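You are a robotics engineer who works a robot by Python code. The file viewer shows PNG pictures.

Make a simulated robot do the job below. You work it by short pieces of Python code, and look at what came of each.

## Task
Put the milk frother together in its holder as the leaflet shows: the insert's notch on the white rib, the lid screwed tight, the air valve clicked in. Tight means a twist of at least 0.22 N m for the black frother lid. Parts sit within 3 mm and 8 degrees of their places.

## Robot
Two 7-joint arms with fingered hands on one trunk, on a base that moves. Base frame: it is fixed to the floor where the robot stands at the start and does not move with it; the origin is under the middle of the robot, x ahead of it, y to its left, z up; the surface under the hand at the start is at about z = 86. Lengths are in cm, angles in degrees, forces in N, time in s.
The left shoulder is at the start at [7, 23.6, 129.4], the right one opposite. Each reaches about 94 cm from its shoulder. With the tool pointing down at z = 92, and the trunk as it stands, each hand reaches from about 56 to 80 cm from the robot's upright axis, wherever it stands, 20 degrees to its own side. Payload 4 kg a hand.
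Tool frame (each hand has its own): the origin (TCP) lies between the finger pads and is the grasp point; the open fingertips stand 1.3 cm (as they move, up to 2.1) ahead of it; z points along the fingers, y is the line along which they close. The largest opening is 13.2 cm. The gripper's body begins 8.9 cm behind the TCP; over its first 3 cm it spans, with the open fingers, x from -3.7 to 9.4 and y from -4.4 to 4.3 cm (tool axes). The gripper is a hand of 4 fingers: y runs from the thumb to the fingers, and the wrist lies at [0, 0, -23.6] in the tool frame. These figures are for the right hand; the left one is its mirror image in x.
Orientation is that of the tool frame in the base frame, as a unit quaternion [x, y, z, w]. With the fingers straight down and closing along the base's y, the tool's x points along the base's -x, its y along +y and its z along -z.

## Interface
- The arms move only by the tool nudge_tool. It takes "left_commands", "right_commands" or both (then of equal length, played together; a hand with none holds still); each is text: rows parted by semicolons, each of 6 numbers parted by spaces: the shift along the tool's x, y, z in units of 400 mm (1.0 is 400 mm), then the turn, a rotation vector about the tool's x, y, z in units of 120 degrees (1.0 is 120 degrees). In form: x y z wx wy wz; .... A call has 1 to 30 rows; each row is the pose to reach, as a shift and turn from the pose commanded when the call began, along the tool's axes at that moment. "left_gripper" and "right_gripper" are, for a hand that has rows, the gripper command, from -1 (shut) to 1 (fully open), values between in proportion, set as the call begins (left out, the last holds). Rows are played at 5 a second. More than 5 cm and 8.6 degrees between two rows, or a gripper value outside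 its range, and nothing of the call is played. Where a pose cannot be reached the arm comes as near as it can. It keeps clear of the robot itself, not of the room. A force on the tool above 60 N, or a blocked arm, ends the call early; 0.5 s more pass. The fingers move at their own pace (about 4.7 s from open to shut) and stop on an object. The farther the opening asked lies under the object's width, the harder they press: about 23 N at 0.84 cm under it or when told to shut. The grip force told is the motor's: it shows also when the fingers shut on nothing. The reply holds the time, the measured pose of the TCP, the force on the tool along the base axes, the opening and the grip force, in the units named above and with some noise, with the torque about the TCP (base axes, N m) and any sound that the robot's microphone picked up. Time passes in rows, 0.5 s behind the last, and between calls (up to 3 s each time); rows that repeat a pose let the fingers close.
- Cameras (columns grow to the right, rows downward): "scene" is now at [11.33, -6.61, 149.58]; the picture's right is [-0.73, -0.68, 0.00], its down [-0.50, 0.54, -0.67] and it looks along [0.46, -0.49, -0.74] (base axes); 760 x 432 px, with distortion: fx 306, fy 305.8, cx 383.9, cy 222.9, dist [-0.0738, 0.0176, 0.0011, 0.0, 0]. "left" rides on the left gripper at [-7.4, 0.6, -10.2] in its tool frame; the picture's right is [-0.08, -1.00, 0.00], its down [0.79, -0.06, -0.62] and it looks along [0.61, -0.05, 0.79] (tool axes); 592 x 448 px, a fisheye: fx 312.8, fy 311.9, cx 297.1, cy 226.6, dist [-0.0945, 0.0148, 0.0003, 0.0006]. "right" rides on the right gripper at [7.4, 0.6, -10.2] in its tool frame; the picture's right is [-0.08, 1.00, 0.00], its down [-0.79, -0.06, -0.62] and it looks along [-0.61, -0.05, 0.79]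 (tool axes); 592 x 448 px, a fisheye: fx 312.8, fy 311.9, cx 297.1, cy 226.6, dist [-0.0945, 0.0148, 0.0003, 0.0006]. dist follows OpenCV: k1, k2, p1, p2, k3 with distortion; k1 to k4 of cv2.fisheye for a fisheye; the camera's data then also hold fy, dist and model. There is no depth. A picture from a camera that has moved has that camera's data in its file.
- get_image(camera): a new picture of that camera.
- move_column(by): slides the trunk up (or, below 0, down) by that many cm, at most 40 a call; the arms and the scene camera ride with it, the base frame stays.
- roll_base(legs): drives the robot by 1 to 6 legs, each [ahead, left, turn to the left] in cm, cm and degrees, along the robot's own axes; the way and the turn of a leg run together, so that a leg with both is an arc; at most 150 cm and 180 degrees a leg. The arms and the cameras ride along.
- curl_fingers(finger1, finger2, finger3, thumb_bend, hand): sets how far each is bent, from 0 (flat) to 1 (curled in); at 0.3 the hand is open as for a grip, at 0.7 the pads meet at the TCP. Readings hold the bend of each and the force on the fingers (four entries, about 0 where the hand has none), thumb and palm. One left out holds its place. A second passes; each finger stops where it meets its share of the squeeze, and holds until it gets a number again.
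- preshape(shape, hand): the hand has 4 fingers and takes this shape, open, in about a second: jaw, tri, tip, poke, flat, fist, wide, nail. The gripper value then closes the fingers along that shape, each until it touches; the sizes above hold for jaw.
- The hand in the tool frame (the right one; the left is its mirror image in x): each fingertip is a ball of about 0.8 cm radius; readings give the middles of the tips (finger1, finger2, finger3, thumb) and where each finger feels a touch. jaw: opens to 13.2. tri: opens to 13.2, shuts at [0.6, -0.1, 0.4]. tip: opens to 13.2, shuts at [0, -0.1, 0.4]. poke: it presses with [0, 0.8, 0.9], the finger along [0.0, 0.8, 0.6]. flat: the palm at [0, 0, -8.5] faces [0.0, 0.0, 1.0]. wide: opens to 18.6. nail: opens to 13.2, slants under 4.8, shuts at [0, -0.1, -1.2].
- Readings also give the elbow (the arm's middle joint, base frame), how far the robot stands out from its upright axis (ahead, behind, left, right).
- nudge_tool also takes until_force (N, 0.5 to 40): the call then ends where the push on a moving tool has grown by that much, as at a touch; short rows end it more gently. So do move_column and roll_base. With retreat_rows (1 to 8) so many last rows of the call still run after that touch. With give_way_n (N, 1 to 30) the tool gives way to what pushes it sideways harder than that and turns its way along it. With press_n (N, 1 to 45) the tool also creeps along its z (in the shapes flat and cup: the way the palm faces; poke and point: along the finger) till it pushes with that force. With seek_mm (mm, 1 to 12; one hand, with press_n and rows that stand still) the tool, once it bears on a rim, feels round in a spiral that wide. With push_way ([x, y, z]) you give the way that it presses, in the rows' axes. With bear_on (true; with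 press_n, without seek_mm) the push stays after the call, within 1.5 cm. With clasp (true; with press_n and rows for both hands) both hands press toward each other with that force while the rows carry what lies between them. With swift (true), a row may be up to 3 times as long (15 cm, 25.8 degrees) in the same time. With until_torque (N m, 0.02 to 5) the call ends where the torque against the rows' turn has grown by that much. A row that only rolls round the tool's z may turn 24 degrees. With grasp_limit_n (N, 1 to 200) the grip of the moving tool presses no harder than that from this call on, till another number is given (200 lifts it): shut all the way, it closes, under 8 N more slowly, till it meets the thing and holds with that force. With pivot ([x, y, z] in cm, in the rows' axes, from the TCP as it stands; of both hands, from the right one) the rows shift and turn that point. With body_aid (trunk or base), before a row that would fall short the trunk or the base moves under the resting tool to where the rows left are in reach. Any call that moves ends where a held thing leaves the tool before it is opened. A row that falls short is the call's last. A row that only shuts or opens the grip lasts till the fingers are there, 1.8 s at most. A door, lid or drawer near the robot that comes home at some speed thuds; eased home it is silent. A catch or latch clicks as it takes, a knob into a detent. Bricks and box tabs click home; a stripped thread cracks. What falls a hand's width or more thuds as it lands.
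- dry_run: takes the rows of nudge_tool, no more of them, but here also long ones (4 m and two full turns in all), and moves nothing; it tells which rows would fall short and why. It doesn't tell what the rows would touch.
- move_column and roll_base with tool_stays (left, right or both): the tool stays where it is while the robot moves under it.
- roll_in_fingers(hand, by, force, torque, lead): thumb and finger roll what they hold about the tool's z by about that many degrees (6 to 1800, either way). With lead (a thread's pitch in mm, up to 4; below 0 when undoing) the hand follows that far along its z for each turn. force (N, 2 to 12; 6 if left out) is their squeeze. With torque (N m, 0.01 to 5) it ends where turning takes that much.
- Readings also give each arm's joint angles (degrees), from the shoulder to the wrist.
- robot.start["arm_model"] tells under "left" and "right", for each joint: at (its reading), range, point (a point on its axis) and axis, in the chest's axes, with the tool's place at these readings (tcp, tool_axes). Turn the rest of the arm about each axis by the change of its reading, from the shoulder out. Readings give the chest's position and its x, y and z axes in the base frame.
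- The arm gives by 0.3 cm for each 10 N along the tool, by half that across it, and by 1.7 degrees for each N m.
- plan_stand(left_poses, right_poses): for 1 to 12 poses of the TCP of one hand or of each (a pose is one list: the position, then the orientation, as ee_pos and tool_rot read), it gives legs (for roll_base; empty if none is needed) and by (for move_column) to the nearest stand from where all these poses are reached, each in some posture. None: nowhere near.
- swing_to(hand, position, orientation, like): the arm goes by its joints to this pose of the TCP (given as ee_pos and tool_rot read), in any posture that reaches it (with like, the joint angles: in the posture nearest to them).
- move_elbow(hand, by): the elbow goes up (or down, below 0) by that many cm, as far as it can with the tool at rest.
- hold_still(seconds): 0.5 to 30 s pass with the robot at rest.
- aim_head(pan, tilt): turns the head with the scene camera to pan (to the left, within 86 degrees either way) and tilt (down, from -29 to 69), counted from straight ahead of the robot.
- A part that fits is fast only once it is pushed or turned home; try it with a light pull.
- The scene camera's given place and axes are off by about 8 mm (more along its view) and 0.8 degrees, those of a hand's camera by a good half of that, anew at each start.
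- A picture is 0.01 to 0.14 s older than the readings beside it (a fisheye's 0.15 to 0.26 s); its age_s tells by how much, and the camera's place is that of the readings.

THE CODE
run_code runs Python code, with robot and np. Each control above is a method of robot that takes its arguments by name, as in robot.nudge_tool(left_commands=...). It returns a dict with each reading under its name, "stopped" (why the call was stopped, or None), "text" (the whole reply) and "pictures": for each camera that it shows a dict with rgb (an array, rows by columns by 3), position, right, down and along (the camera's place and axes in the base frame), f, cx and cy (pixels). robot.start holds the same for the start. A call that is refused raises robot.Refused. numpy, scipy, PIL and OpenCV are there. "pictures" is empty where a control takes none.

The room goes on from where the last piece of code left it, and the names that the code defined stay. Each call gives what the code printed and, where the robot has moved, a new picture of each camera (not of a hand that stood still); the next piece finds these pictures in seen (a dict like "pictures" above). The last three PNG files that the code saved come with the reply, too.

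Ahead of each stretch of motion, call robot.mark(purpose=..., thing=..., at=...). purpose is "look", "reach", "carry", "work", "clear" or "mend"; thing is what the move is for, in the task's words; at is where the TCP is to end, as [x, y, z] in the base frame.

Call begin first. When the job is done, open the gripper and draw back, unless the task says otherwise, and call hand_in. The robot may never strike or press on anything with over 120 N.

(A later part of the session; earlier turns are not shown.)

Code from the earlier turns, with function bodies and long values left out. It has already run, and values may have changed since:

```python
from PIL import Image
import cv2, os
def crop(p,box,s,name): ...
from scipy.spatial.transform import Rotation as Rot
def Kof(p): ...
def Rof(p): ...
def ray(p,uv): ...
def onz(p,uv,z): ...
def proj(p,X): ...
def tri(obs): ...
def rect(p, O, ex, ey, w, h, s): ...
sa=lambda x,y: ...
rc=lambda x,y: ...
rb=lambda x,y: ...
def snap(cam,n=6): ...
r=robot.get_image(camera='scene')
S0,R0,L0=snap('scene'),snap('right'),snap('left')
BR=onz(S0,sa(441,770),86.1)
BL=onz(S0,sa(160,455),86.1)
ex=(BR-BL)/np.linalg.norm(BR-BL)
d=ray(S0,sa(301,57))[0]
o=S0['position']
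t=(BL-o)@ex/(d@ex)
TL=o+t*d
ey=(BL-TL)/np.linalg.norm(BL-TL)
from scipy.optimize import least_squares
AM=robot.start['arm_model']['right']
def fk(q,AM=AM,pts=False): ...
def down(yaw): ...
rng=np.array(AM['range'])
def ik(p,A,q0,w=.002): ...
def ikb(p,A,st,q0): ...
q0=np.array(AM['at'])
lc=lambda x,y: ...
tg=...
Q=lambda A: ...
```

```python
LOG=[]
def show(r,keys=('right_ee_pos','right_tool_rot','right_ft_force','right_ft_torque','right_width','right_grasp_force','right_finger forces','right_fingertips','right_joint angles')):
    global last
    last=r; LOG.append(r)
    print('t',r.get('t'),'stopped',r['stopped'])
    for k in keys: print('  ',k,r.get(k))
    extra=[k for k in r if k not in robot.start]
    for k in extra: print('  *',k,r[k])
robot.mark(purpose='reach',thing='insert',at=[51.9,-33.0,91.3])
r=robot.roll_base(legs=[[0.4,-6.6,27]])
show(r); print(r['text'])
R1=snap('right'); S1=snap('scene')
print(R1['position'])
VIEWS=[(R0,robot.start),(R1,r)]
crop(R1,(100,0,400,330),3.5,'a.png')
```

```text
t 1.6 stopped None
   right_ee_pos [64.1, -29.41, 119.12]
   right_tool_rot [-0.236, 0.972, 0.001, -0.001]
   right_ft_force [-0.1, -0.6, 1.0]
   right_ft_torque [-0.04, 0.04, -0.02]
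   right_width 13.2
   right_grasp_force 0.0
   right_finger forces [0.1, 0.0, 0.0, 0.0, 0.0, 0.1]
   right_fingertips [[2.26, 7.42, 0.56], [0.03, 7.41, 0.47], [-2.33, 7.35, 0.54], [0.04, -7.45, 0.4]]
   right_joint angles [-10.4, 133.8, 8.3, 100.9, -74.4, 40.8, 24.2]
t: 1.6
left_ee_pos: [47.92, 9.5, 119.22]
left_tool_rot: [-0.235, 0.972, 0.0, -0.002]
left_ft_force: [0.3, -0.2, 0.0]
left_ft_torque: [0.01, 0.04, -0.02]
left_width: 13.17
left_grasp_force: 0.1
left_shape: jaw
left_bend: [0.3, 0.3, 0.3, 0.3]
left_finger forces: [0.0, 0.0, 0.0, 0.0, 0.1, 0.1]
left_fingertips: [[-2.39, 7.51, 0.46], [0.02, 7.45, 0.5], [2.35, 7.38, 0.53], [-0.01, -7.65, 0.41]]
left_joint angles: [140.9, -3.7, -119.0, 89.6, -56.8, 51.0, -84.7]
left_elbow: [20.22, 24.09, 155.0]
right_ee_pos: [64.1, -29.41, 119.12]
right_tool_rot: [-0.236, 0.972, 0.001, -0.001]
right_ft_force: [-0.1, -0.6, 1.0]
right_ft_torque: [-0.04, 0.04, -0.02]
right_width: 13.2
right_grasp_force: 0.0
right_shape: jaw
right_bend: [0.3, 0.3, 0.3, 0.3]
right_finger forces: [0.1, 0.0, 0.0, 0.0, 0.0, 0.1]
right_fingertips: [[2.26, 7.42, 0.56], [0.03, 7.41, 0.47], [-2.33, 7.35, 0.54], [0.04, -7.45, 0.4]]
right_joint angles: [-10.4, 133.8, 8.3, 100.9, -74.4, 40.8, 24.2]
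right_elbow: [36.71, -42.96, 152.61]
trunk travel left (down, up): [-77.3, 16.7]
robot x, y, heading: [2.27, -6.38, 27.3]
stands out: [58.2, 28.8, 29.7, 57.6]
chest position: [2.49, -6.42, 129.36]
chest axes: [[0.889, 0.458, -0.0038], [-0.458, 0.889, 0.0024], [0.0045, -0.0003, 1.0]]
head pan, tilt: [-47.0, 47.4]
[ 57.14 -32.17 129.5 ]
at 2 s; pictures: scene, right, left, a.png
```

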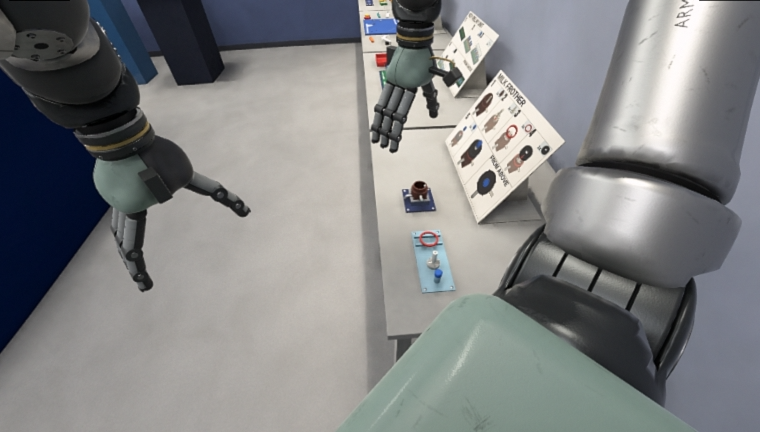

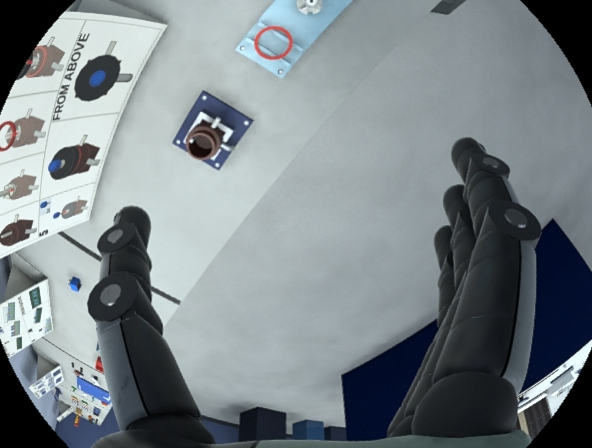

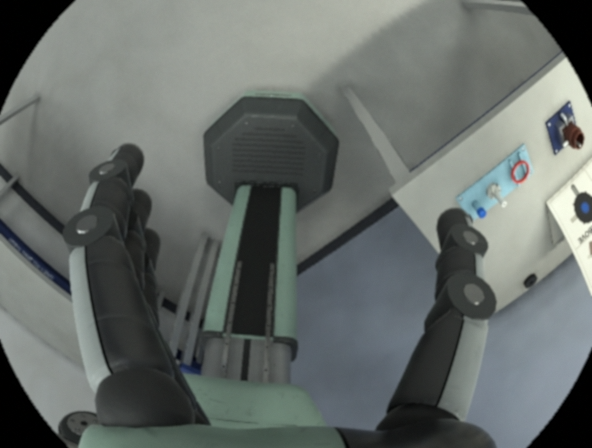

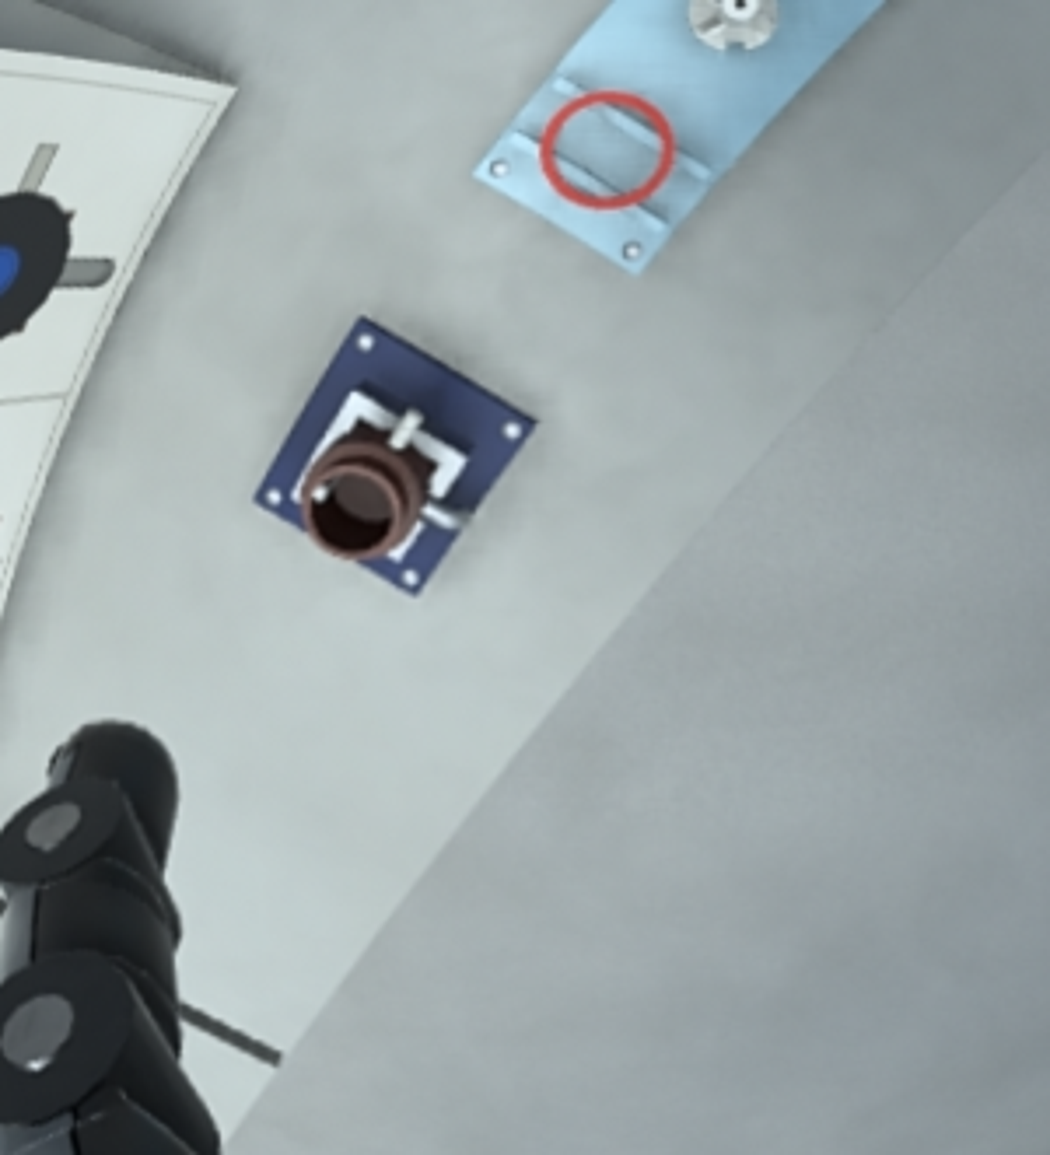

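```python
az=np.radians(4.41);tl=np.radians(38)
RM=np.array([[-np.sin(az),np.cos(az),0],[-np.cos(tl)*np.cos(az),-np.cos(tl)*np.sin(az),-np.sin(tl)],[-np.sin(tl)*np.cos(az),-np.sin(tl)*np.sin(az),np.cos(tl)]]).T
TM=np.array([7.4,.6,-10.2])
def tool_of(p):
    p=p.get('raw',p)
    A=Rof(p)@RM.T; return np.array(p['position'])-A@TM,A
def yawof(A): return np.degrees(np.arctan2(A[1,0],A[0,0]))
def now():
    return tool_of(robot.get_image(camera='right')['pictures']['right'])
for p in (R0,R1):
    t,A=tool_of(p); print(t,yawof(A),A[:,2]*57.3)
CMD=list(tool_of(R1))
def rows_for(poses,base=None):
    p0,A0=base or CMD
    out=[]
    for p,A in poses:
        d=A0.T@(np.array(p)-p0)/40; w=Rot.from_matrix(A0.T@A).as_rotvec(degrees=True)
        if out and np.linalg.norm(w-prev)>180: w=w-360*w/np.linalg.norm(w)
        prev=w
        out.append(' '.join('%.6f'%v for v in np.r_[d,w/120]))
    return '; '.join(out)
def ease(n,k=.6):
    s=np.arange(1,n+1)/n; return (1-k)*s+k*(3*s**2-2*s**3)
def line(p1,A1,n=None,step=3.,base=None):
    p0,A0=base or CMD; p1=np.array(p1,float)
    w=Rot.from_matrix(A0.T@A1).as_rotvec()
    if n is None: n=int(max(2,np.ceil(1.3*max(np.linalg.norm(p1-p0)/step,np.degrees(np.linalg.norm(w))/8.3))))
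    return [(p0+s*(p1-p0),A0@Rot.from_rotvec(s*w).as_matrix()) for s in ease(n)]
def play(poses,width=None,quiet=False,**kw):
    global CMD
    if width is not None: kw['right_gripper']=float(np.clip(width/6.6-1,-1,1))
    r=robot.nudge_tool(right_commands=rows_for(poses),**kw)
    CMD=[np.array(poses[-1][0],float),poses[-1][1]]
    show(r)
    t,A=now(); print('  tool(cam)',t,round(yawof(A),2),A[:2,2]*57.3,'cmd',CMD[0],round(yawof(CMD[1]),2))
    if r['stopped'] or 'press_n' in kw or 'give_way_n' in kw: CMD=[t,A]
    return r
def dry(poses): print(robot.dry_run(right_commands=rows_for(poses))['text'])
pa=line([55,-32.2,102.5],down(315)); pb=line([51.9,-33,95],down(380),base=pa[-1])
dry(pa[3::4]+[pa[-1],pb[-1],([51.9,-33,91],down(380))])
r=robot.preshape(shape='tip',hand='right'); show(r)
r=play(pa,width=4.5)
R2=snap('right'); VIEWS.append((R2,r))
crop(R2,(100,0,500,300),3,'a.png')
```

```text
[ 44.51 -48.92 119.38] 179.9925469458968 [  0.02   0.05 -57.3 ]
[ 63.98 -29.33 119.29] -152.79128976869106 [ -0.08  -0.03 -57.3 ]
every row is in reach
right fingertips at the last pose, as now bent (base frame): [[56.4, -39.2, 90.6], [54.2, -40.0, 90.6], [52.1, -40.8, 90.6], [49.1, -26.0, 90.7]]
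t 2.5 stopped None
   right_ee_pos [64.07, -29.48, 119.28]
   right_tool_rot [-0.236, 0.972, 0.001, -0.001]
   right_ft_force [0.4, 0.2, -0.4]
   right_ft_torque [0.01, 0.01, -0.01]
   right_width 13.21
   right_grasp_force 0.0
   right_finger forces [0.1, 0.0, 0.1, 0.1, 0.0, 0.0]
   right_fingertips [[2.34, 9.91, -0.9], [0.03, 7.41, 0.47], [-2.37, 9.86, -0.79], [0.03, -7.63, 0.38]]
   right_joint angles [-10.4, 133.7, 8.2, 100.9, -74.4, 40.8, 24.2]
t 7.0 stopped None
   right_ee_pos [54.98, -32.27, 102.5]
   right_tool_rot [0.924, -0.382, -0.001, -0.002]
   right_ft_force [-1.1, 1.3, 0.4]
   right_ft_torque [0.03, -0.02, 0.0]
   right_width 4.54
   right_grasp_force 0.1
   right_finger forces [0.1, 0.0, 0.0, 0.0, 0.0, 0.0]
   right_fingertips [[2.36, 10.26, -1.23], [0.04, 3.08, 0.51], [-2.31, 10.34, -1.31], [0.04, -3.27, 0.35]]
   right_joint angles [-0.8, 124.5, -17.5, 126.5, -54.8, 17.5, -71.0]
  * right joints allow a turn about the tool's z of [240.0, -100.0]
  tool(cam) [ 54.86 -32.16 102.58] -44.92 [-0.17  0.31] cmd [ 55.  -32.2 102.5] -45.0
at 7 s; pictures: scene, right, a.png
```

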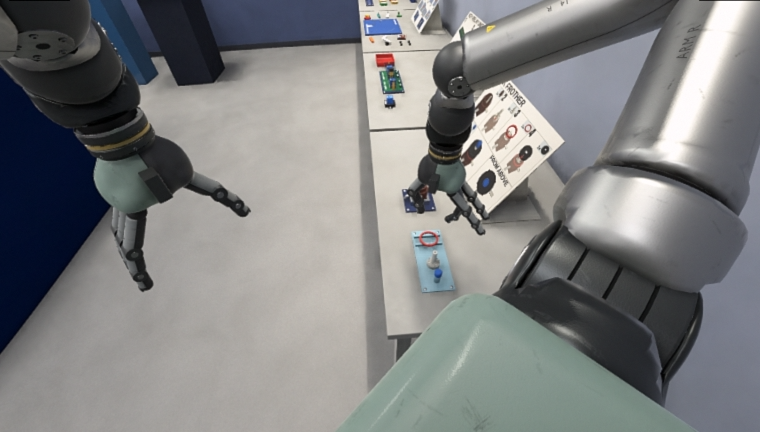

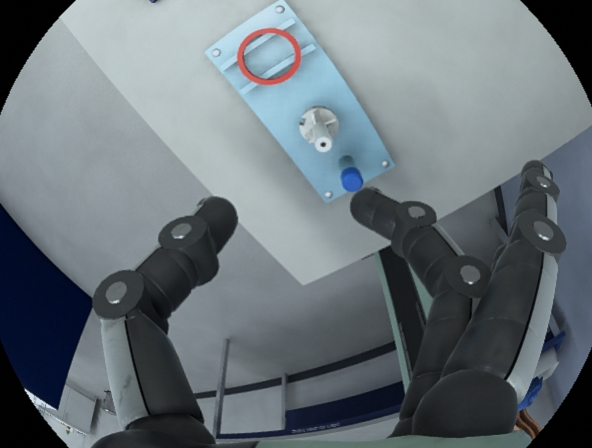

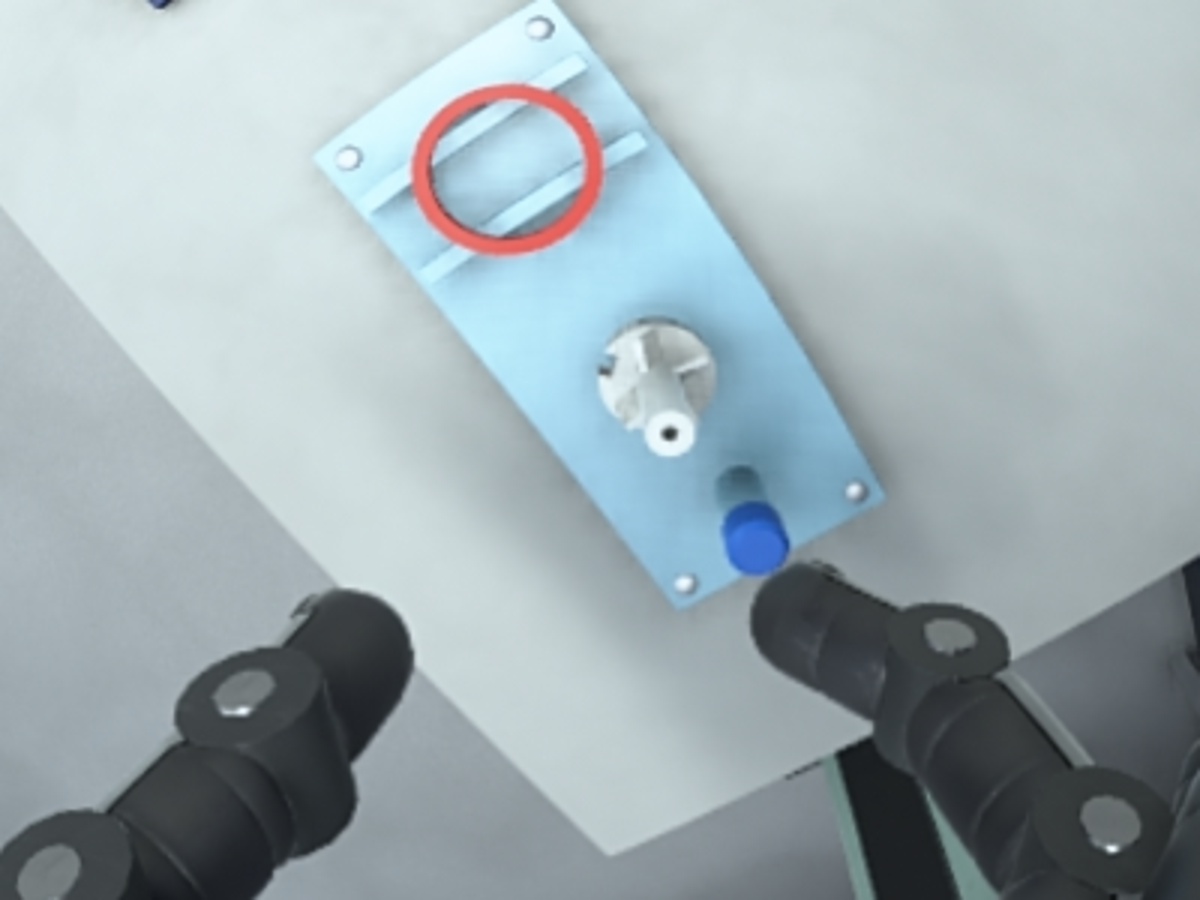

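```python
c1=lambda x,y:(100+x/3.5-.5,y/3.5-.5)
c2=lambda x,y:(100+x/3-.5,y/3-.5)
X,res=tri([(R0,(385+466/14-.5,85+726/14-.5)),(R1,c1(739,3)),(R2,c2(669.5,433))]); print(X,res)
r=play(line([X[0],X[1],94.5],down(378)),width=3.6)
R3=snap('right'); VIEWS.append((R3,r))
crop(R3,(180,0,460,260),4,'a.png')
```

```text
[ 52.58 -32.31  91.  ] [array([1.9, 0.4]), array([ 0.3, -2.1]), array([-1.3, -4.5])]
t 9.3 stopped None
   right_ee_pos [52.33, -32.38, 94.64]
   right_tool_rot [0.988, 0.157, -0.004, 0.001]
   right_ft_force [1.2, -0.2, -0.5]
   right_ft_torque [0.01, -0.02, -0.01]
   right_width 3.59
   right_grasp_force 0.0
   right_finger forces [0.0, 0.0, 0.0, 0.0, 0.0, 0.0]
   right_fingertips [[2.28, 10.05, -1.0], [-0.01, 2.6, 0.49], [-2.34, 10.13, -0.96], [0.03, -2.79, 0.47]]
   right_joint angles [-12.8, 122.4, -20.7, 128.4, -44.3, 5.9, -132.3]
  * right joints allow a turn about the tool's z of [310.0, -40.0]
  tool(cam) [ 52.39 -32.35  94.8 ] 18.03 [-0.5 -0.1] cmd [ 52.58 -32.31  94.5 ] 18.0
at 9 s; pictures: scene, right, a.png
```

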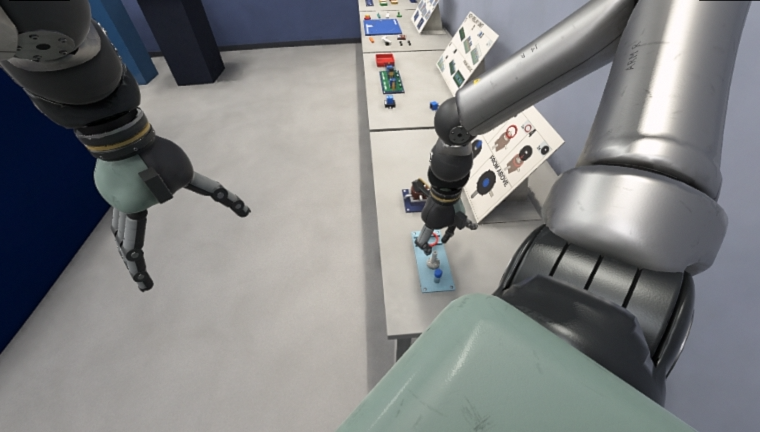

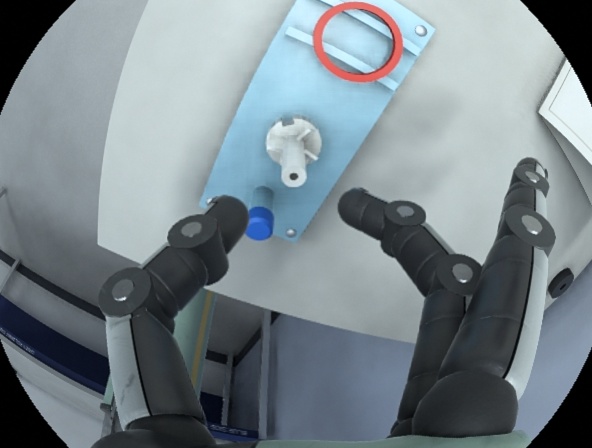

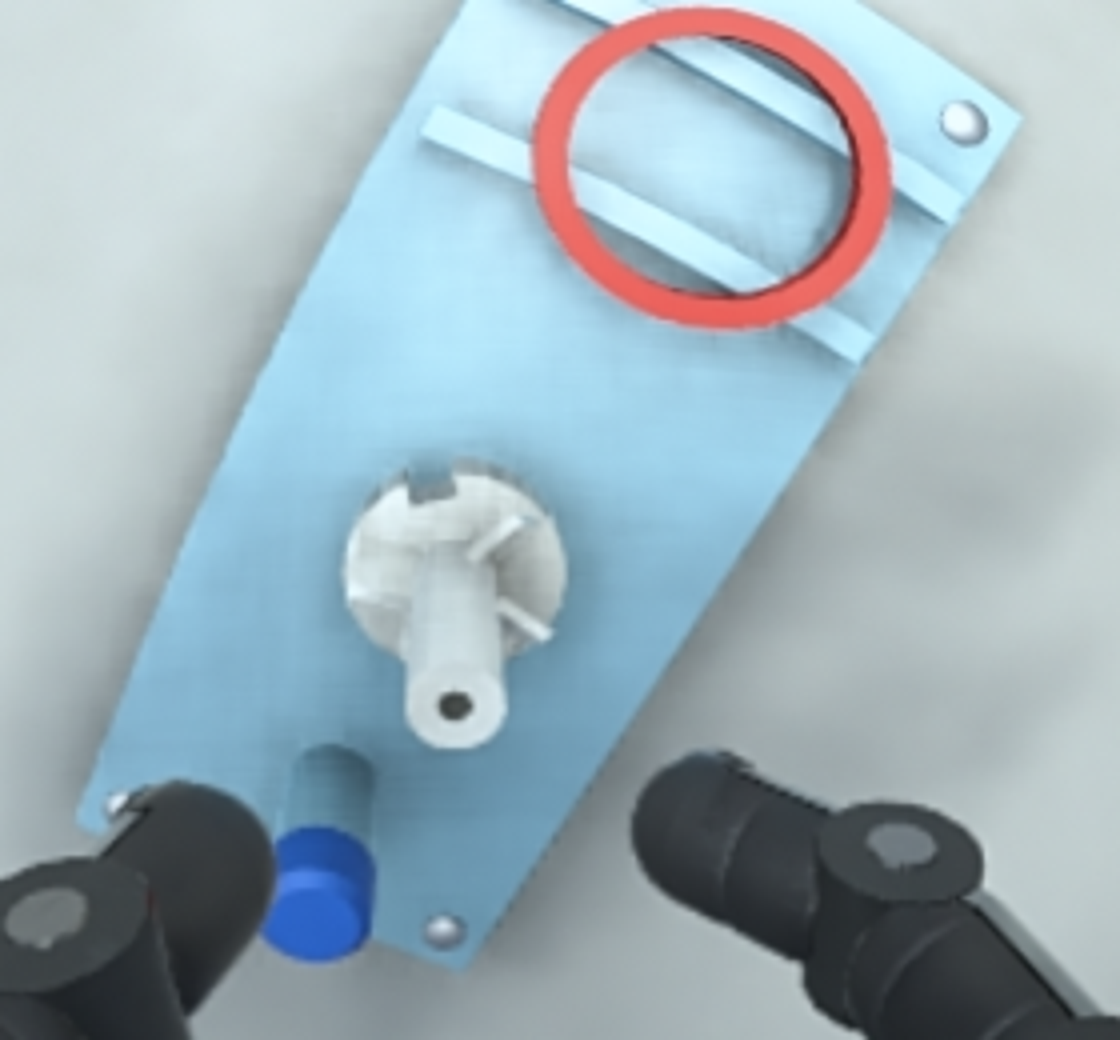

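```python
R3b=snap('right'); print(tool_of(R3b)[0],tool_of(R3)[0],np.abs(R3b['rgbf']-R3['rgbf']).mean())
c3=lambda x,y:(180+x/4-.5,y/4-.5)
c0h=lambda x,y:(330+x/14-.5,210+y/14-.5)
OBS={ # name: {view:uv}
'ta':{0:rc(452,140),2:c2(856,491),3:c3(445,931)},
'tb':{0:rc(636,207),2:c2(685,584)},
'tc':{0:rc(292,643),1:c1(499,168),2:c2(540,28),3:c3(964,123)},
'td':{0:rc(470,682),1:c1(632,251),2:c2(348,158)},
'ha':{0:c0h(289,190),1:c1(365,342)},
'hb':{0:c0h(823,269),1:c1(512,430)},
'hc':{0:c0h(109,678),1:c1(273,497)},
'ins':{0:(385+466/14-.5,85+726/14-.5),1:c1(739,3),2:c2(669.5,433),3:c3(455.5,705)},
'cc':{0:rc(265,658),1:c1(472,176),3:c3(1023,118)},
'cd':{0:rc(481,705),1:c1(639,274),2:c2(312,159)},
'ca':{0:rc(434,107),2:c2(886,497),3:c3(465,971)},
'tab1':{2:c2(610,856),3:(98,245)},
}
def sheet(OBS,name,only=None):
    tiles=[]
    for n,o in OBS.items():
        for v,uv in o.items():
            if only is not None and v not in only: continue
            M=np.array([[1/8,0,uv[0]-79.5/8],[0,1/8,uv[1]-79.5/8]])
            t=cv2.warpAffine(VIEWS[v][0]['rgb'],M,(160,160),flags=cv2.INTER_CUBIC|cv2.WARP_INVERSE_MAP)
            cv2.drawMarker(t,(80,80),(255,0,0),cv2.MARKER_CROSS,9,1); cv2.putText(t,f'{n}{v}',(2,12),0,.45,(255,0,255),1); tiles.append(t)
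    while len(tiles)%8: tiles.append(np.zeros((160,160,3),np.uint8))
    Image.fromarray(np.vstack([np.hstack(tiles[i:i+8]) for i in range(0,len(tiles),8)])).save(name)
sheet(OBS,'a.png')
crop(R3b,(255,105,335,195),12,'b.png')
```

```text
[ 52.39 -32.35  94.8 ] [ 52.39 -32.35  94.8 ] 4.0901694803062
at 9 s; pictures: a.png, b.png
```

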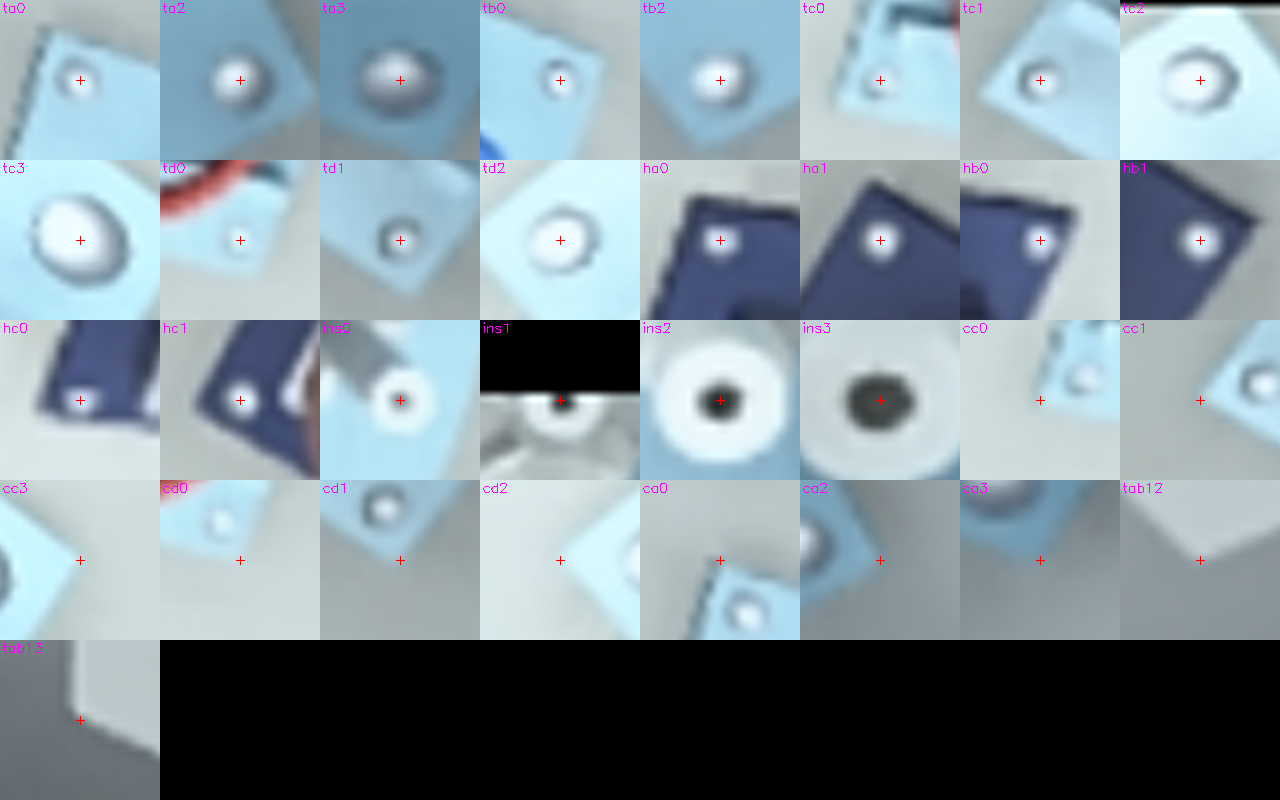

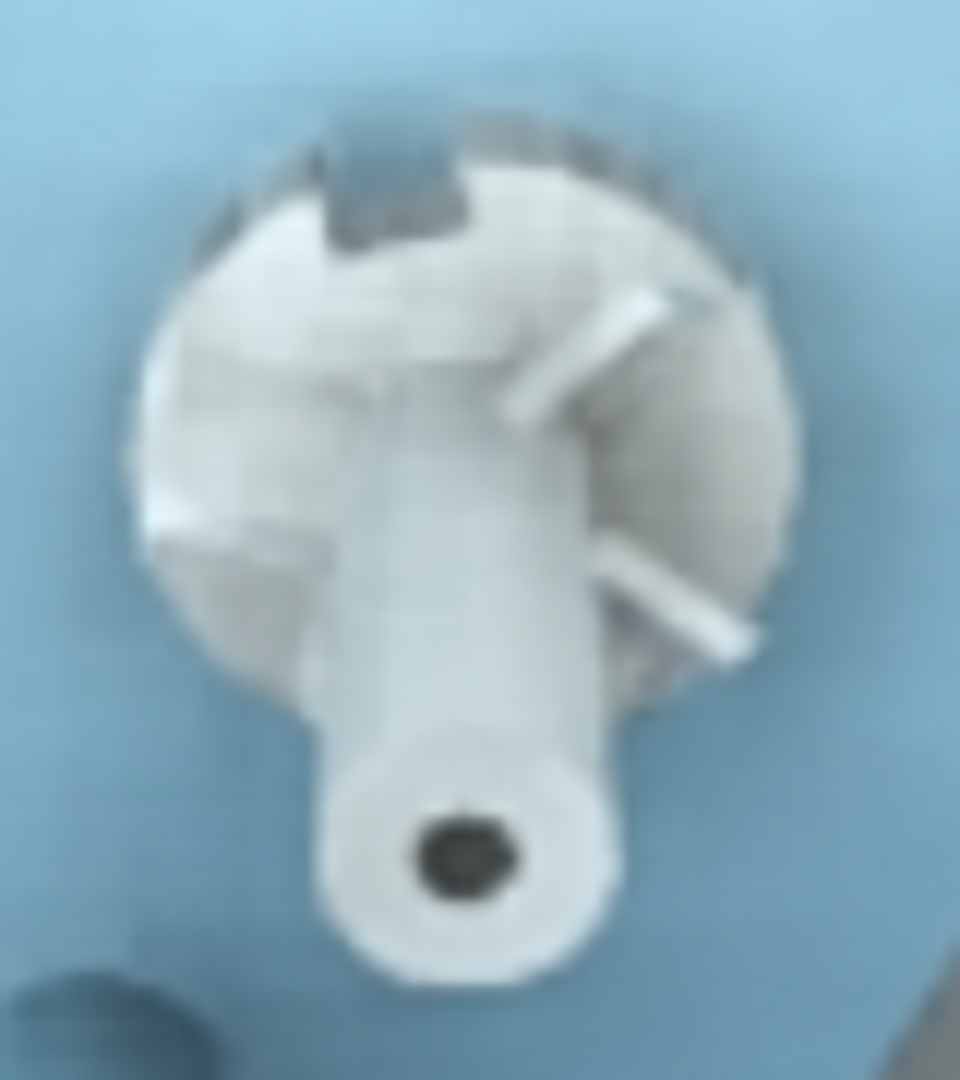

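```python
from scipy.ndimage import map_coordinates, gaussian_filter
def gray(p): return p['rgbf'].mean(2) if 'rgbf' in p else p['rgb'].mean(2)
def edge_along(G,a,b,sign=0,n=41):
    s=np.linspace(0,1,n); pts=np.array(a)[None]+s[:,None]*(np.array(b)-np.array(a))[None]
    v=map_coordinates(G,[pts[:,1],pts[:,0]],order=3,mode='nearest'); g=np.gradient(v); g=np.abs(g) if sign==0 else sign*g
    i=np.argmax(g[1:-1])+1; den=g[i-1]-2*g[i]+g[i+1]; o=0 if den==0 else np.clip(.5*(g[i-1]-g[i+1])/den,-1,1)
    return np.array(a)+(i+o)/(n-1)*(np.array(b)-np.array(a)), g[i]*(n-1)/np.linalg.norm(np.array(b)-np.array(a))
def ballfit(p,c,rad,a0,a1):
    G=gray(p);c=np.array(c);E=[]
    for a in np.radians(np.linspace(a0,a1,20)):
        d=np.array([np.cos(a),np.sin(a)]);E.append(edge_along(G,c+d*(rad-4),c+d*(rad+4),1)[0])
    D=ray(p,E); s=least_squares(lambda x:(np.arccos(D@ray(p,x[:2])[0])-x[2])*312,[*c,rad/312],loss='soft_l1',f_scale=.2)
    return s.x,np.std(s.fun)
TIPS=[]
for v,c,rad,a0,a1,i in [(3,c3(707,828),18.7,120,260,1),(3,c3(192,865),20,-80,20,3),(2,c2(807,620),18.7,120,260,1),(2,c2(352,652),20,-85,30,3)]:
    x,sd=ballfit(VIEWS[v][0],c,rad,a0,a1); ft=np.array(VIEWS[v][1]['right_fingertips'][i]); t,A=tool_of(VIEWS[v][0])
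    print(x[:2],round(sd,2),'radius',np.sin(x[2])*np.linalg.norm(ft-TM),'nominal',proj(VIEWS[v][0],t+A@ft)[0]); TIPS.append((ft,x[:2]))
HE=np.zeros(6)
def camfrom(p,t,A,he):
    R=A@RM@Rot.from_rotvec(he[3:],degrees=True).as_matrix(); q=dict(p); q['raw']=p.get('raw',p)
    q.update(position=t+A@(TM+he[:3]),right=R[:,0],down=R[:,1],along=R[:,2],t=t,A=A); return q
def toolcam(p): return camfrom(p,np.zeros(3),np.eye(3),HE)
def BA(usetips=True,verbose=True):
    global HE,PT,CV
    names=[n for n in OBS if len(OBS[n])>1]; nv=len(VIEWS)
    base=[]
    for p,r in VIEWS:
        t,A=tool_of(p); base.append((t,A))
    X0=np.array([tri([(VIEWS[v][0],uv) for v,uv in OBS[n].items()])[0] for n in names])
    def cams(x):
        d=x[6:6+6*nv].reshape(nv,6)
        return [camfrom(VIEWS[v][0],base[v][0]+d[v,:3],Rot.from_rotvec(d[v,3:],degrees=True).as_matrix()@base[v][1],x[:6]) for v in range(nv)]
    idx=[[i for i,n in enumerate(names) if v in OBS[n]] for v in range(nv)]
    uvs=[np.array([OBS[names[i]][v] for i in idx[v]]) for v in range(nv)]
    def f(x):
        C=cams(x);X=x[6+6*nv:].reshape(-1,3);d=x[6:6+6*nv].reshape(nv,6)
        e=[((proj(C[v],X[idx[v]])-uvs[v])/.3).ravel() for v in range(nv) if idx[v]]
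        e+=[x[:3]/.4,x[3:6]/.5,(d[:,:3]/.08).ravel(),(d[:,3:]/.12).ravel()]
        if usetips:
            ct=camfrom(R0,np.zeros(3),np.eye(3),x[:6]); e+=[(proj(ct,ft)[0]-uv)/1.5 for ft,uv in TIPS]
        return np.concatenate(e)
    s=least_squares(f,np.r_[HE,np.zeros(6*nv),X0.ravel()],loss='soft_l1',f_scale=2)
    HE=s.x[:6];CV=cams(s.x);PT=dict(zip(names,s.x[6+6*nv:].reshape(-1,3)))
    sd=np.sqrt(np.diag(np.linalg.inv(s.jac.T@s.jac)))
    print('HE',HE,'sd',sd[:6],'cost',round(2*s.cost,1),'dof',len(s.fun)-len(s.x))
    if verbose:
        print(s.x[6:6+6*nv].reshape(nv,6))
        for n in names: print(n,PT[n],max(np.abs(proj(CV[v],PT[n])[0]-uv).max() for v,uv in OBS[n].items()).round(2))
BA(False);BA(True)
```

```text
[356.58 207.21] 0.21 radius 0.810502278543778 nominal [358.23 205.66]
[226.33 217.76] 0.22 radius 0.9562098243707592 nominal [231.22 213.22]
[368.18 206.5 ] 0.29 radius 0.7949699748277588 nominal [369.26 203.84]
[215.69 218.68] 0.22 radius 0.9442648764824343 nominal [220.08 215.45]
HE [0.1  0.04 0.03 0.15 0.11 0.17] sd [0.14 0.1  0.4  0.22 0.23 0.27] cost 73.1 dof 30
[[ 0.07  0.07  0.03  0.11 -0.09  0.12]
 [-0.09 -0.08  0.09 -0.12  0.06 -0.1 ]
 [ 0.04  0.05 -0.02 -0.03  0.02  0.37]
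 [-0.02 -0.03 -0.11  0.05  0.03 -0.56]]
ta [ 44.78 -33.72  86.15] 0.22
tb [ 46.46 -27.33  86.09] 0.56
tc [ 62.15 -38.27  85.46] 1.14
td [ 63.8  -31.84  85.81] 0.15
ha [ 71.19 -41.08  85.67] 0.01
hb [ 73.08 -33.67  85.66] 0.14
hc [ 79.7  -43.33  85.59] 0.05
ins [ 52.4  -32.29  91.12] 0.65
cc [ 62.75 -39.18  85.56] 0.36
cd [ 64.7  -31.23  85.83] 0.56
ca [ 43.81 -34.32  86.1 ] 0.52
tab1 [ 40.28 -16.54  87.48] 0.0
HE [-0.07  0.09  0.18  0.37  0.09  0.16] sd [0.09 0.06 0.09 0.18 0.21 0.24] cost 77.8 dof 38
[[ 0.07  0.06  0.04  0.1  -0.11  0.13]
 [-0.13 -0.13  0.07 -0.15  0.09 -0.08]
 [ 0.05  0.03 -0.02 -0.02  0.02  0.33]
 [-0.02  0.01 -0.09  0.04  0.03 -0.56]]
ta [ 44.79 -33.73  86.07] 0.25
tb [ 46.46 -27.37  86.  ] 0.46
tc [ 62.07 -38.27  85.39] 1.08
td [ 63.72 -31.86  85.72] 0.17
ha [ 71.1  -41.07  85.55] 0.04
hb [ 72.98 -33.69  85.52] 0.15
hc [ 79.59 -43.31  85.43] 0.01
ins [ 52.36 -32.31  91.08] 0.69
cc [ 62.66 -39.18  85.49] 0.41
cd [ 64.61 -31.25  85.73] 0.6
ca [ 43.82 -34.32  86.01] 0.56
tab1 [ 40.44 -16.76  87.51] 0.06
at 9 s; pictures: none, as the robot has not moved
```

```python
r=robot.hold_still(seconds=0.5); show(r)
R3c=snap('right'); t,A=tool_of(R3c); print(t,yawof(A),A[:2,2]*57.3,R3c['age_s'])
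def track(p,q,uvs,win=21):
    def nrm(p):
        g=gray(p); g=g/gaussian_filter(g,25).clip(10); return np.clip(g*110,0,255).astype(np.uint8)
    u=np.array(uvs,np.float32).reshape(-1,1,2)
    w,st,_=cv2.calcOpticalFlowPyrLK(nrm(p),nrm(q),u,None,winSize=(win,win),maxLevel=2,criteria=(3,50,.001)); return w.reshape(-1,2)
u=np.array([o[3] for o in OBS.values() if 3 in o])
print(track(R3,R3b,u)-u,track(R3,R3c,u)-u)
```

```text
t 9.8 stopped None
   right_ee_pos [52.33, -32.39, 94.67]
   right_tool_rot [0.988, 0.156, -0.003, 0.001]
   right_ft_force [-0.3, -0.5, 0.9]
   right_ft_torque [-0.04, 0.06, 0.01]
   right_width 3.59
   right_grasp_force 0.0
   right_finger forces [0.0, 0.0, 0.1, 0.1, 0.1, 0.0]
   right_fingertips [[2.28, 10.05, -1.0], [-0.01, 2.6, 0.49], [-2.34, 10.13, -0.96], [0.03, -2.79, 0.47]]
   right_joint angles [-12.7, 122.4, -20.8, 128.4, -44.3, 5.9, -132.2]
  * left_mean force [0.28, -0.02, -0.19]
  * right_mean force [-0.3, -0.1, -0.48]
[ 52.21 -32.33  94.81] 17.881499661718504 [-0.49 -0.17] 0.197
[[-0.    0.  ]
 [-0.   -0.01]
 [ 0.    0.  ]
 [ 0.   -0.01]
 [-0.    0.01]
 [ 0.    0.01]] [[-2.98  1.2 ]
 [ 5.14  3.36]
 [ 0.16  1.37]
 [ 5.08  3.37]
 [-2.96  1.06]
 [-5.08 -3.47]]
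at 10 s; pictures: scene
```

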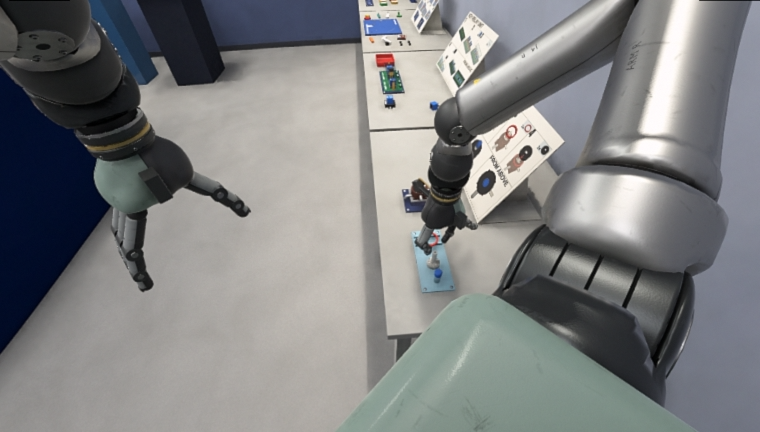

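```python
VIEWS.append((R3c,r))
ns=[n for n,o in OBS.items() if 3 in o]
for n,w in zip(ns,track(R3,R3c,[OBS[n][3] for n in ns])): OBS[n][4]=tuple(w)
LAG={1:np.array([7,28,0,0,0,27.]),2:np.array([-9,-2.9,-16.8,0,0,108]),3:np.array([-2.4,-.1,-8,0,0,63])}
def meas(p,r):
    t,A=tool_of(p); A2=Rot.from_quat(r['right_tool_rot']).as_matrix()
    return (t+np.array(r['right_ee_pos']))/2, Rot.from_matrix([A,A2]).mean().as_matrix()
LEVEL=[['ta','tb','tc','td'],['ha','hb','hc','hd'],['ca','cb','cc','cd']]
def BA(usetips=True,verbose=True):
    global HE,PT,CV
    names=[n for n in OBS if len(OBS[n])>1]; nv=len(VIEWS)
    base=[meas(p,r) for p,r in VIEWS]
    X0=np.array([tri([(VIEWS[v][0],uv) for v,uv in OBS[n].items()])[0] for n in names])
    LG=np.array([LAG.get(v,np.zeros(6)) for v in range(nv)])
    def cams(x):
        d=x[6:6+7*nv].reshape(nv,7); d=d[:,:6]-(.02+.01*d[:,6:])*LG
        return [camfrom(VIEWS[v][0],base[v][0]+d[v,:3],Rot.from_rotvec(d[v,3:],degrees=True).as_matrix()@base[v][1],x[:6]) for v in range(nv)]
    idx=[[i for i,n in enumerate(names) if v in OBS[n]] for v in range(nv)]
    uvs=[np.array([OBS[names[i]][v] for i in idx[v]]) for v in range(nv)]
    lev=[[names.index(n) for n in g if n in names] for g in LEVEL]
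    def f(x):
        C=cams(x);X=x[6+7*nv:].reshape(-1,3);d=x[6:6+7*nv].reshape(nv,7)
        e=[((proj(C[v],X[idx[v]])-uvs[v])/.3).ravel() for v in range(nv) if idx[v]]
        e+=[x[:3]/.4,x[3:6]/.5,(d[:,:3]/.06).ravel(),(d[:,3:6]/.1).ravel(),d[:,6]/2]
        e+=[(X[g,2]-X[g,2].mean())/.02 for g in lev if g]
        if usetips:
            ct=camfrom(R0,np.zeros(3),np.eye(3),x[:6]); e+=[(proj(ct,ft)[0]-uv)/1.5 for ft,uv in TIPS]
        return np.concatenate(e)
    s=least_squares(f,np.r_[HE,np.zeros(7*nv),X0.ravel()],loss='soft_l1',f_scale=2,x_scale='jac',max_nfev=40)
    HE=s.x[:6];CV=cams(s.x);PT=dict(zip(names,s.x[6+7*nv:].reshape(-1,3)))
    sd=np.sqrt(np.diag(np.linalg.inv(s.jac.T@s.jac)))
    print('HE',HE,'sd',sd[:6],'cost',round(2*s.cost,1),'dof',len(s.fun)-len(s.x))
    if verbose:
        print(s.x[6:6+7*nv].reshape(nv,7))
        for n in names: print(n,PT[n],max(np.abs(proj(CV[v],PT[n])[0]-uv).max() for v,uv in OBS[n].items()).round(2))
BA(False,False);BA(True)
print(CV[4]['t'],yawof(CV[4]['A']),CV[4]['A'][:2,2]*57.3)
def top(p,c,half,s,grid=True):
    # view from above round c (x right, y up)
    im=rect(p,[c[0]-half,c[1]+half,c[2]],[1,0,0],[0,-1,0],2*half,2*half,s)
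    if grid: cv2.drawMarker(im,(int(half*s),int(half*s)),(255,0,0),cv2.MARKER_CROSS,15,1)
    return im
cb=lambda x,y:(255+x/12-.5,105+y/12-.5)
def circ(P2):
    P2=np.array(P2)[:,:2]; s=least_squares(lambda x:np.linalg.norm(P2-x[:2],axis=1)-x[2],[*P2.mean(0),1.],loss='soft_l1',f_scale=.02); return s.x,np.std(s.fun)
e=[cb(*u) for u in [(480,163),(560,170),(650,213),(730,280),(785,400),(795,490),(300,192),(240,230),(190,285),(140,420),(145,560),(200,640),(280,695),(660,700)]]
for z in (86.4,86.6,86.8,87,87.2):
    x,sd=circ(onz(CV[3],e,z)); n=onz(CV[3],[cb(328,255),cb(468,230),cb(322,190),cb(462,164)],z)[:,:2]-x[:2]
    print(z,x,round(sd,3),np.degrees(np.arctan2(n[:,1],n[:,0])),np.linalg.norm(n,axis=1),np.linalg.norm(n[0]-n[1]))
print('tube',np.linalg.norm(np.subtract(*onz(CV[3],[cb(315,860),cb(622,860)],PT['ins'][2]))),'hole',np.linalg.norm(np.subtract(*onz(CV[3],[cb(415,860),cb(520,860)],PT['ins'][2]))))
crop(R1,(165,85,265,180),10,'a.png')
```

```text
HE [-0.2   0.21  0.03  0.23 -0.    0.86] sd [0.11 0.08 0.4  0.18 0.19 0.24] cost 29.9 dof 52
HE [-0.13  0.12  0.32  0.16  0.09  0.87] sd [0.08 0.05 0.08 0.15 0.18 0.22] cost 34.6 dof 60
[[ 0.02  0.03  0.01  0.03 -0.02  0.03  0.  ]
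 [-0.05  0.02  0.03  0.01  0.07 -0.04  1.41]
 [ 0.05  0.04  0.02  0.02 -0.02  0.03 -2.  ]
 [-0.05 -0.05 -0.02 -0.01 -0.02 -0.01  0.92]
 [ 0.03 -0.05 -0.05  0.02  0.06 -0.03  0.  ]]
ta [ 44.9  -33.67  86.5 ] 0.12
tb [ 46.67 -27.49  86.49] 0.2
tc [ 61.69 -38.43  86.49] 0.26
td [ 63.46 -32.23  86.5 ] 0.33
ha [ 70.31 -41.32  86.72] 0.06
hb [ 72.29 -34.21  86.72] 0.13
hc [ 78.4  -43.63  86.72] 0.15
ins [ 52.43 -32.44  91.5 ] 0.31
cc [ 62.24 -39.36  86.48] 0.47
cd [ 64.35 -31.64  86.48] 0.46
ca [ 43.97 -34.24  86.47] 0.35
tab1 [ 39.88 -15.82  86.56] 0.04
[ 52.3  -32.41  94.69] 17.884289199708817 [-0.47 -0.15]
86.4 [ 52.02 -32.49   1.76] 0.025 [40.35  9.51 35.11 10.82] [1.4  1.36 1.74 1.73] 0.7340638874515685
86.6 [ 52.11 -32.48   1.74] 0.024 [40.35  9.51 35.11 10.83] [1.39 1.34 1.72 1.71] 0.7260656211751683
86.8 [ 52.19 -32.46   1.72] 0.024 [40.35  9.51 35.11 10.83] [1.37 1.33 1.7  1.69] 0.7180673548987596
87 [ 52.27 -32.45   1.7 ] 0.024 [40.35  9.51 35.11 10.83] [1.35 1.31 1.68 1.67] 0.7100690886223594
87.2 [ 52.36 -32.43   1.68] 0.023 [40.35  9.51 35.11 10.83] [1.34 1.3  1.67 1.65] 0.70207082234596
tube 1.2383589870468106 hole 0.4233017491654098
at 10 s; pictures: a.png
```

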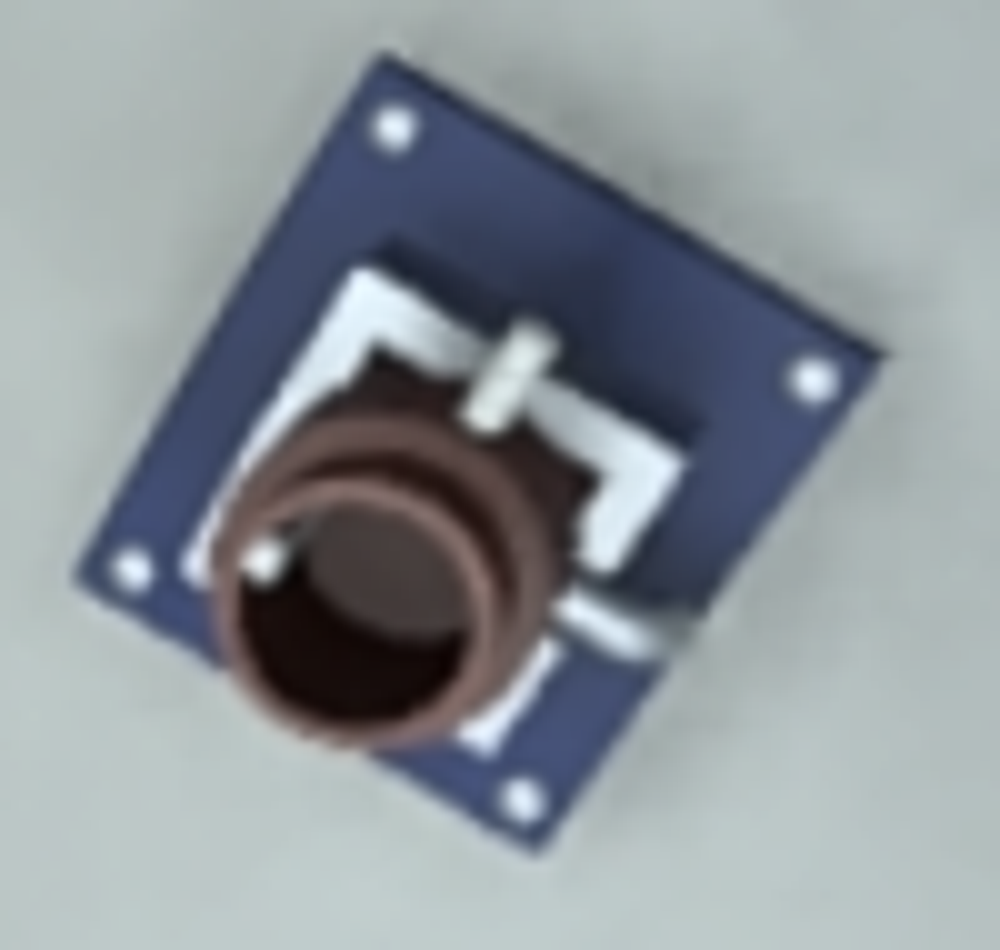

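```python
c1b=lambda x,y:(165+x/10-.5,85+y/10-.5)
def circ3(obs,z0):
    def f(x): return np.concatenate([(np.linalg.norm(np.atleast_2d(onz(p,e,x[2]))[:,:2]-x[:2],axis=1)-x[3])/np.linalg.norm(p['position']-x[:3])*312 for p,e in obs])
    c=np.atleast_2d(onz(obs[0][0],obs[0][1],z0)).mean(0); s=least_squares(f,[*c,1.5],loss='soft_l1',f_scale=.4); return s.x,round(np.std(s.fun),2)
in1=[c1b(*u) for u in [(360,500),(420,515),(465,560),(477,610),(455,675),(400,715),(350,722),(290,700),(248,655),(240,610),(300,520)]]
in0=[c0h(*u) for u in [(560,688),(620,705),(652,760),(630,820),(570,858),(510,868),(445,850),(410,805),(490,703)]]
x,sd=circ3([(CV[1],in1),(CV[0],in0)],92.4); print('rim inner',x,sd); BODY=x
print('rib',tri([(CV[1],c1b(262,560)),(CV[0],c0h(412,758))]))
fl=[c1b(*u) for u in [(305,555),(330,600),(380,632),(430,642)]]
for z in (88.5,89,89.5): print(z,np.linalg.norm(onz(CV[1],fl,z)[:,:2]-x[:2],axis=1))
sh1=[c1b(*u) for u in [(380,412),(460,432),(525,500),(545,580),(290,440),(230,510),(213,570)]]
sh0=[c0h(*u) for u in [(560,562),(640,590),(688,660),(450,582),(370,640),(337,700)]]
for z in (90.6,91,91.4): print(z,np.linalg.norm(onz(CV[1],sh1,z)[:,:2]-x[:2],axis=1),np.linalg.norm(onz(CV[0],sh0,z)[:,:2]-x[:2],axis=1))
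OBS['hd']={1:c1b(522,800)}
print('holder centre',(PT['hb']+PT['hc'])/2,(PT['ha']+onz(CV[1],OBS['hd'][1],86.72))/2)
```

```text
rim inner [ 75.2  -38.92  92.47   1.61] 0.5
rib (array([ 74.99, -40.45,  92.12]), [array([-0.1,  0.1]), array([ 0.1, -0.1])])
88.5 [2.06 2.16 2.17 2.16]
89 [1.85 1.9  1.91 1.94]
89.5 [1.64 1.65 1.65 1.74]
90.6 [2.22 2.19 2.15 2.22 2.29 2.46 2.65] [1.9  1.99 2.31 1.88 2.02 2.24]
91 [2.36 2.36 2.31 2.3  2.34 2.39 2.5 ] [2.24 2.17 2.21 2.26 2.26 2.32]
91.4 [2.51 2.54 2.46 2.39 2.4  2.33 2.37] [2.6  2.4  2.19 2.64 2.55 2.45]
holder centre [ 75.34 -38.92  86.72] [ 75.34 -38.92  86.72]
at 10 s; pictures: none, as the robot has not moved
```

```python
CMD=[CV[4]['t'].copy(),CV[4]['A'].copy()]
def hold(ps,n=2): return ps+[ps[-1]]*n
r=play(hold(line([52.43,-32.44,91.4],down(24),n=4),1),width=2.2)
R5=snap('right'); VIEWS.append((R5,r))
crop(R5,(200,100,400,280),5,'a.png')
C=camfrom(R5,*meas(R5,r),HE); print(proj(C,PT['ins']),proj(toolcam(R5),[0,0,-.1]))
```

```text
t 11.1 stopped None
   right_ee_pos [52.56, -32.45, 91.25]
   right_tool_rot [0.978, 0.209, 0.001, 0.001]
   right_ft_force [0.0, 0.4, 0.1]
   right_ft_torque [0.01, 0.01, -0.04]
   right_width 2.13
   right_grasp_force 0.1
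   right_finger forces [0.0, 0.1, 0.0, 0.0, 0.0, 0.0]
   right_fingertips [[2.33, 10.12, -1.1], [-0.05, 1.85, 0.58], [-2.29, 9.91, -0.91], [-0.01, -2.12, 0.36]]
   right_joint angles [-19.3, 119.0, -18.6, 126.2, -42.6, 1.3, -139.8]
  * right joints allow a turn about the tool's z of [310.0, -30.0]
  tool(cam) [ 52.33 -32.28  91.34] 24.12 [ 0.05 -0.13] cmd [ 52.43 -32.44  91.4 ] 24.0
[[294.23 223.03]] [[292.55 220.71]]
at 11 s; pictures: scene, right, a.png
```

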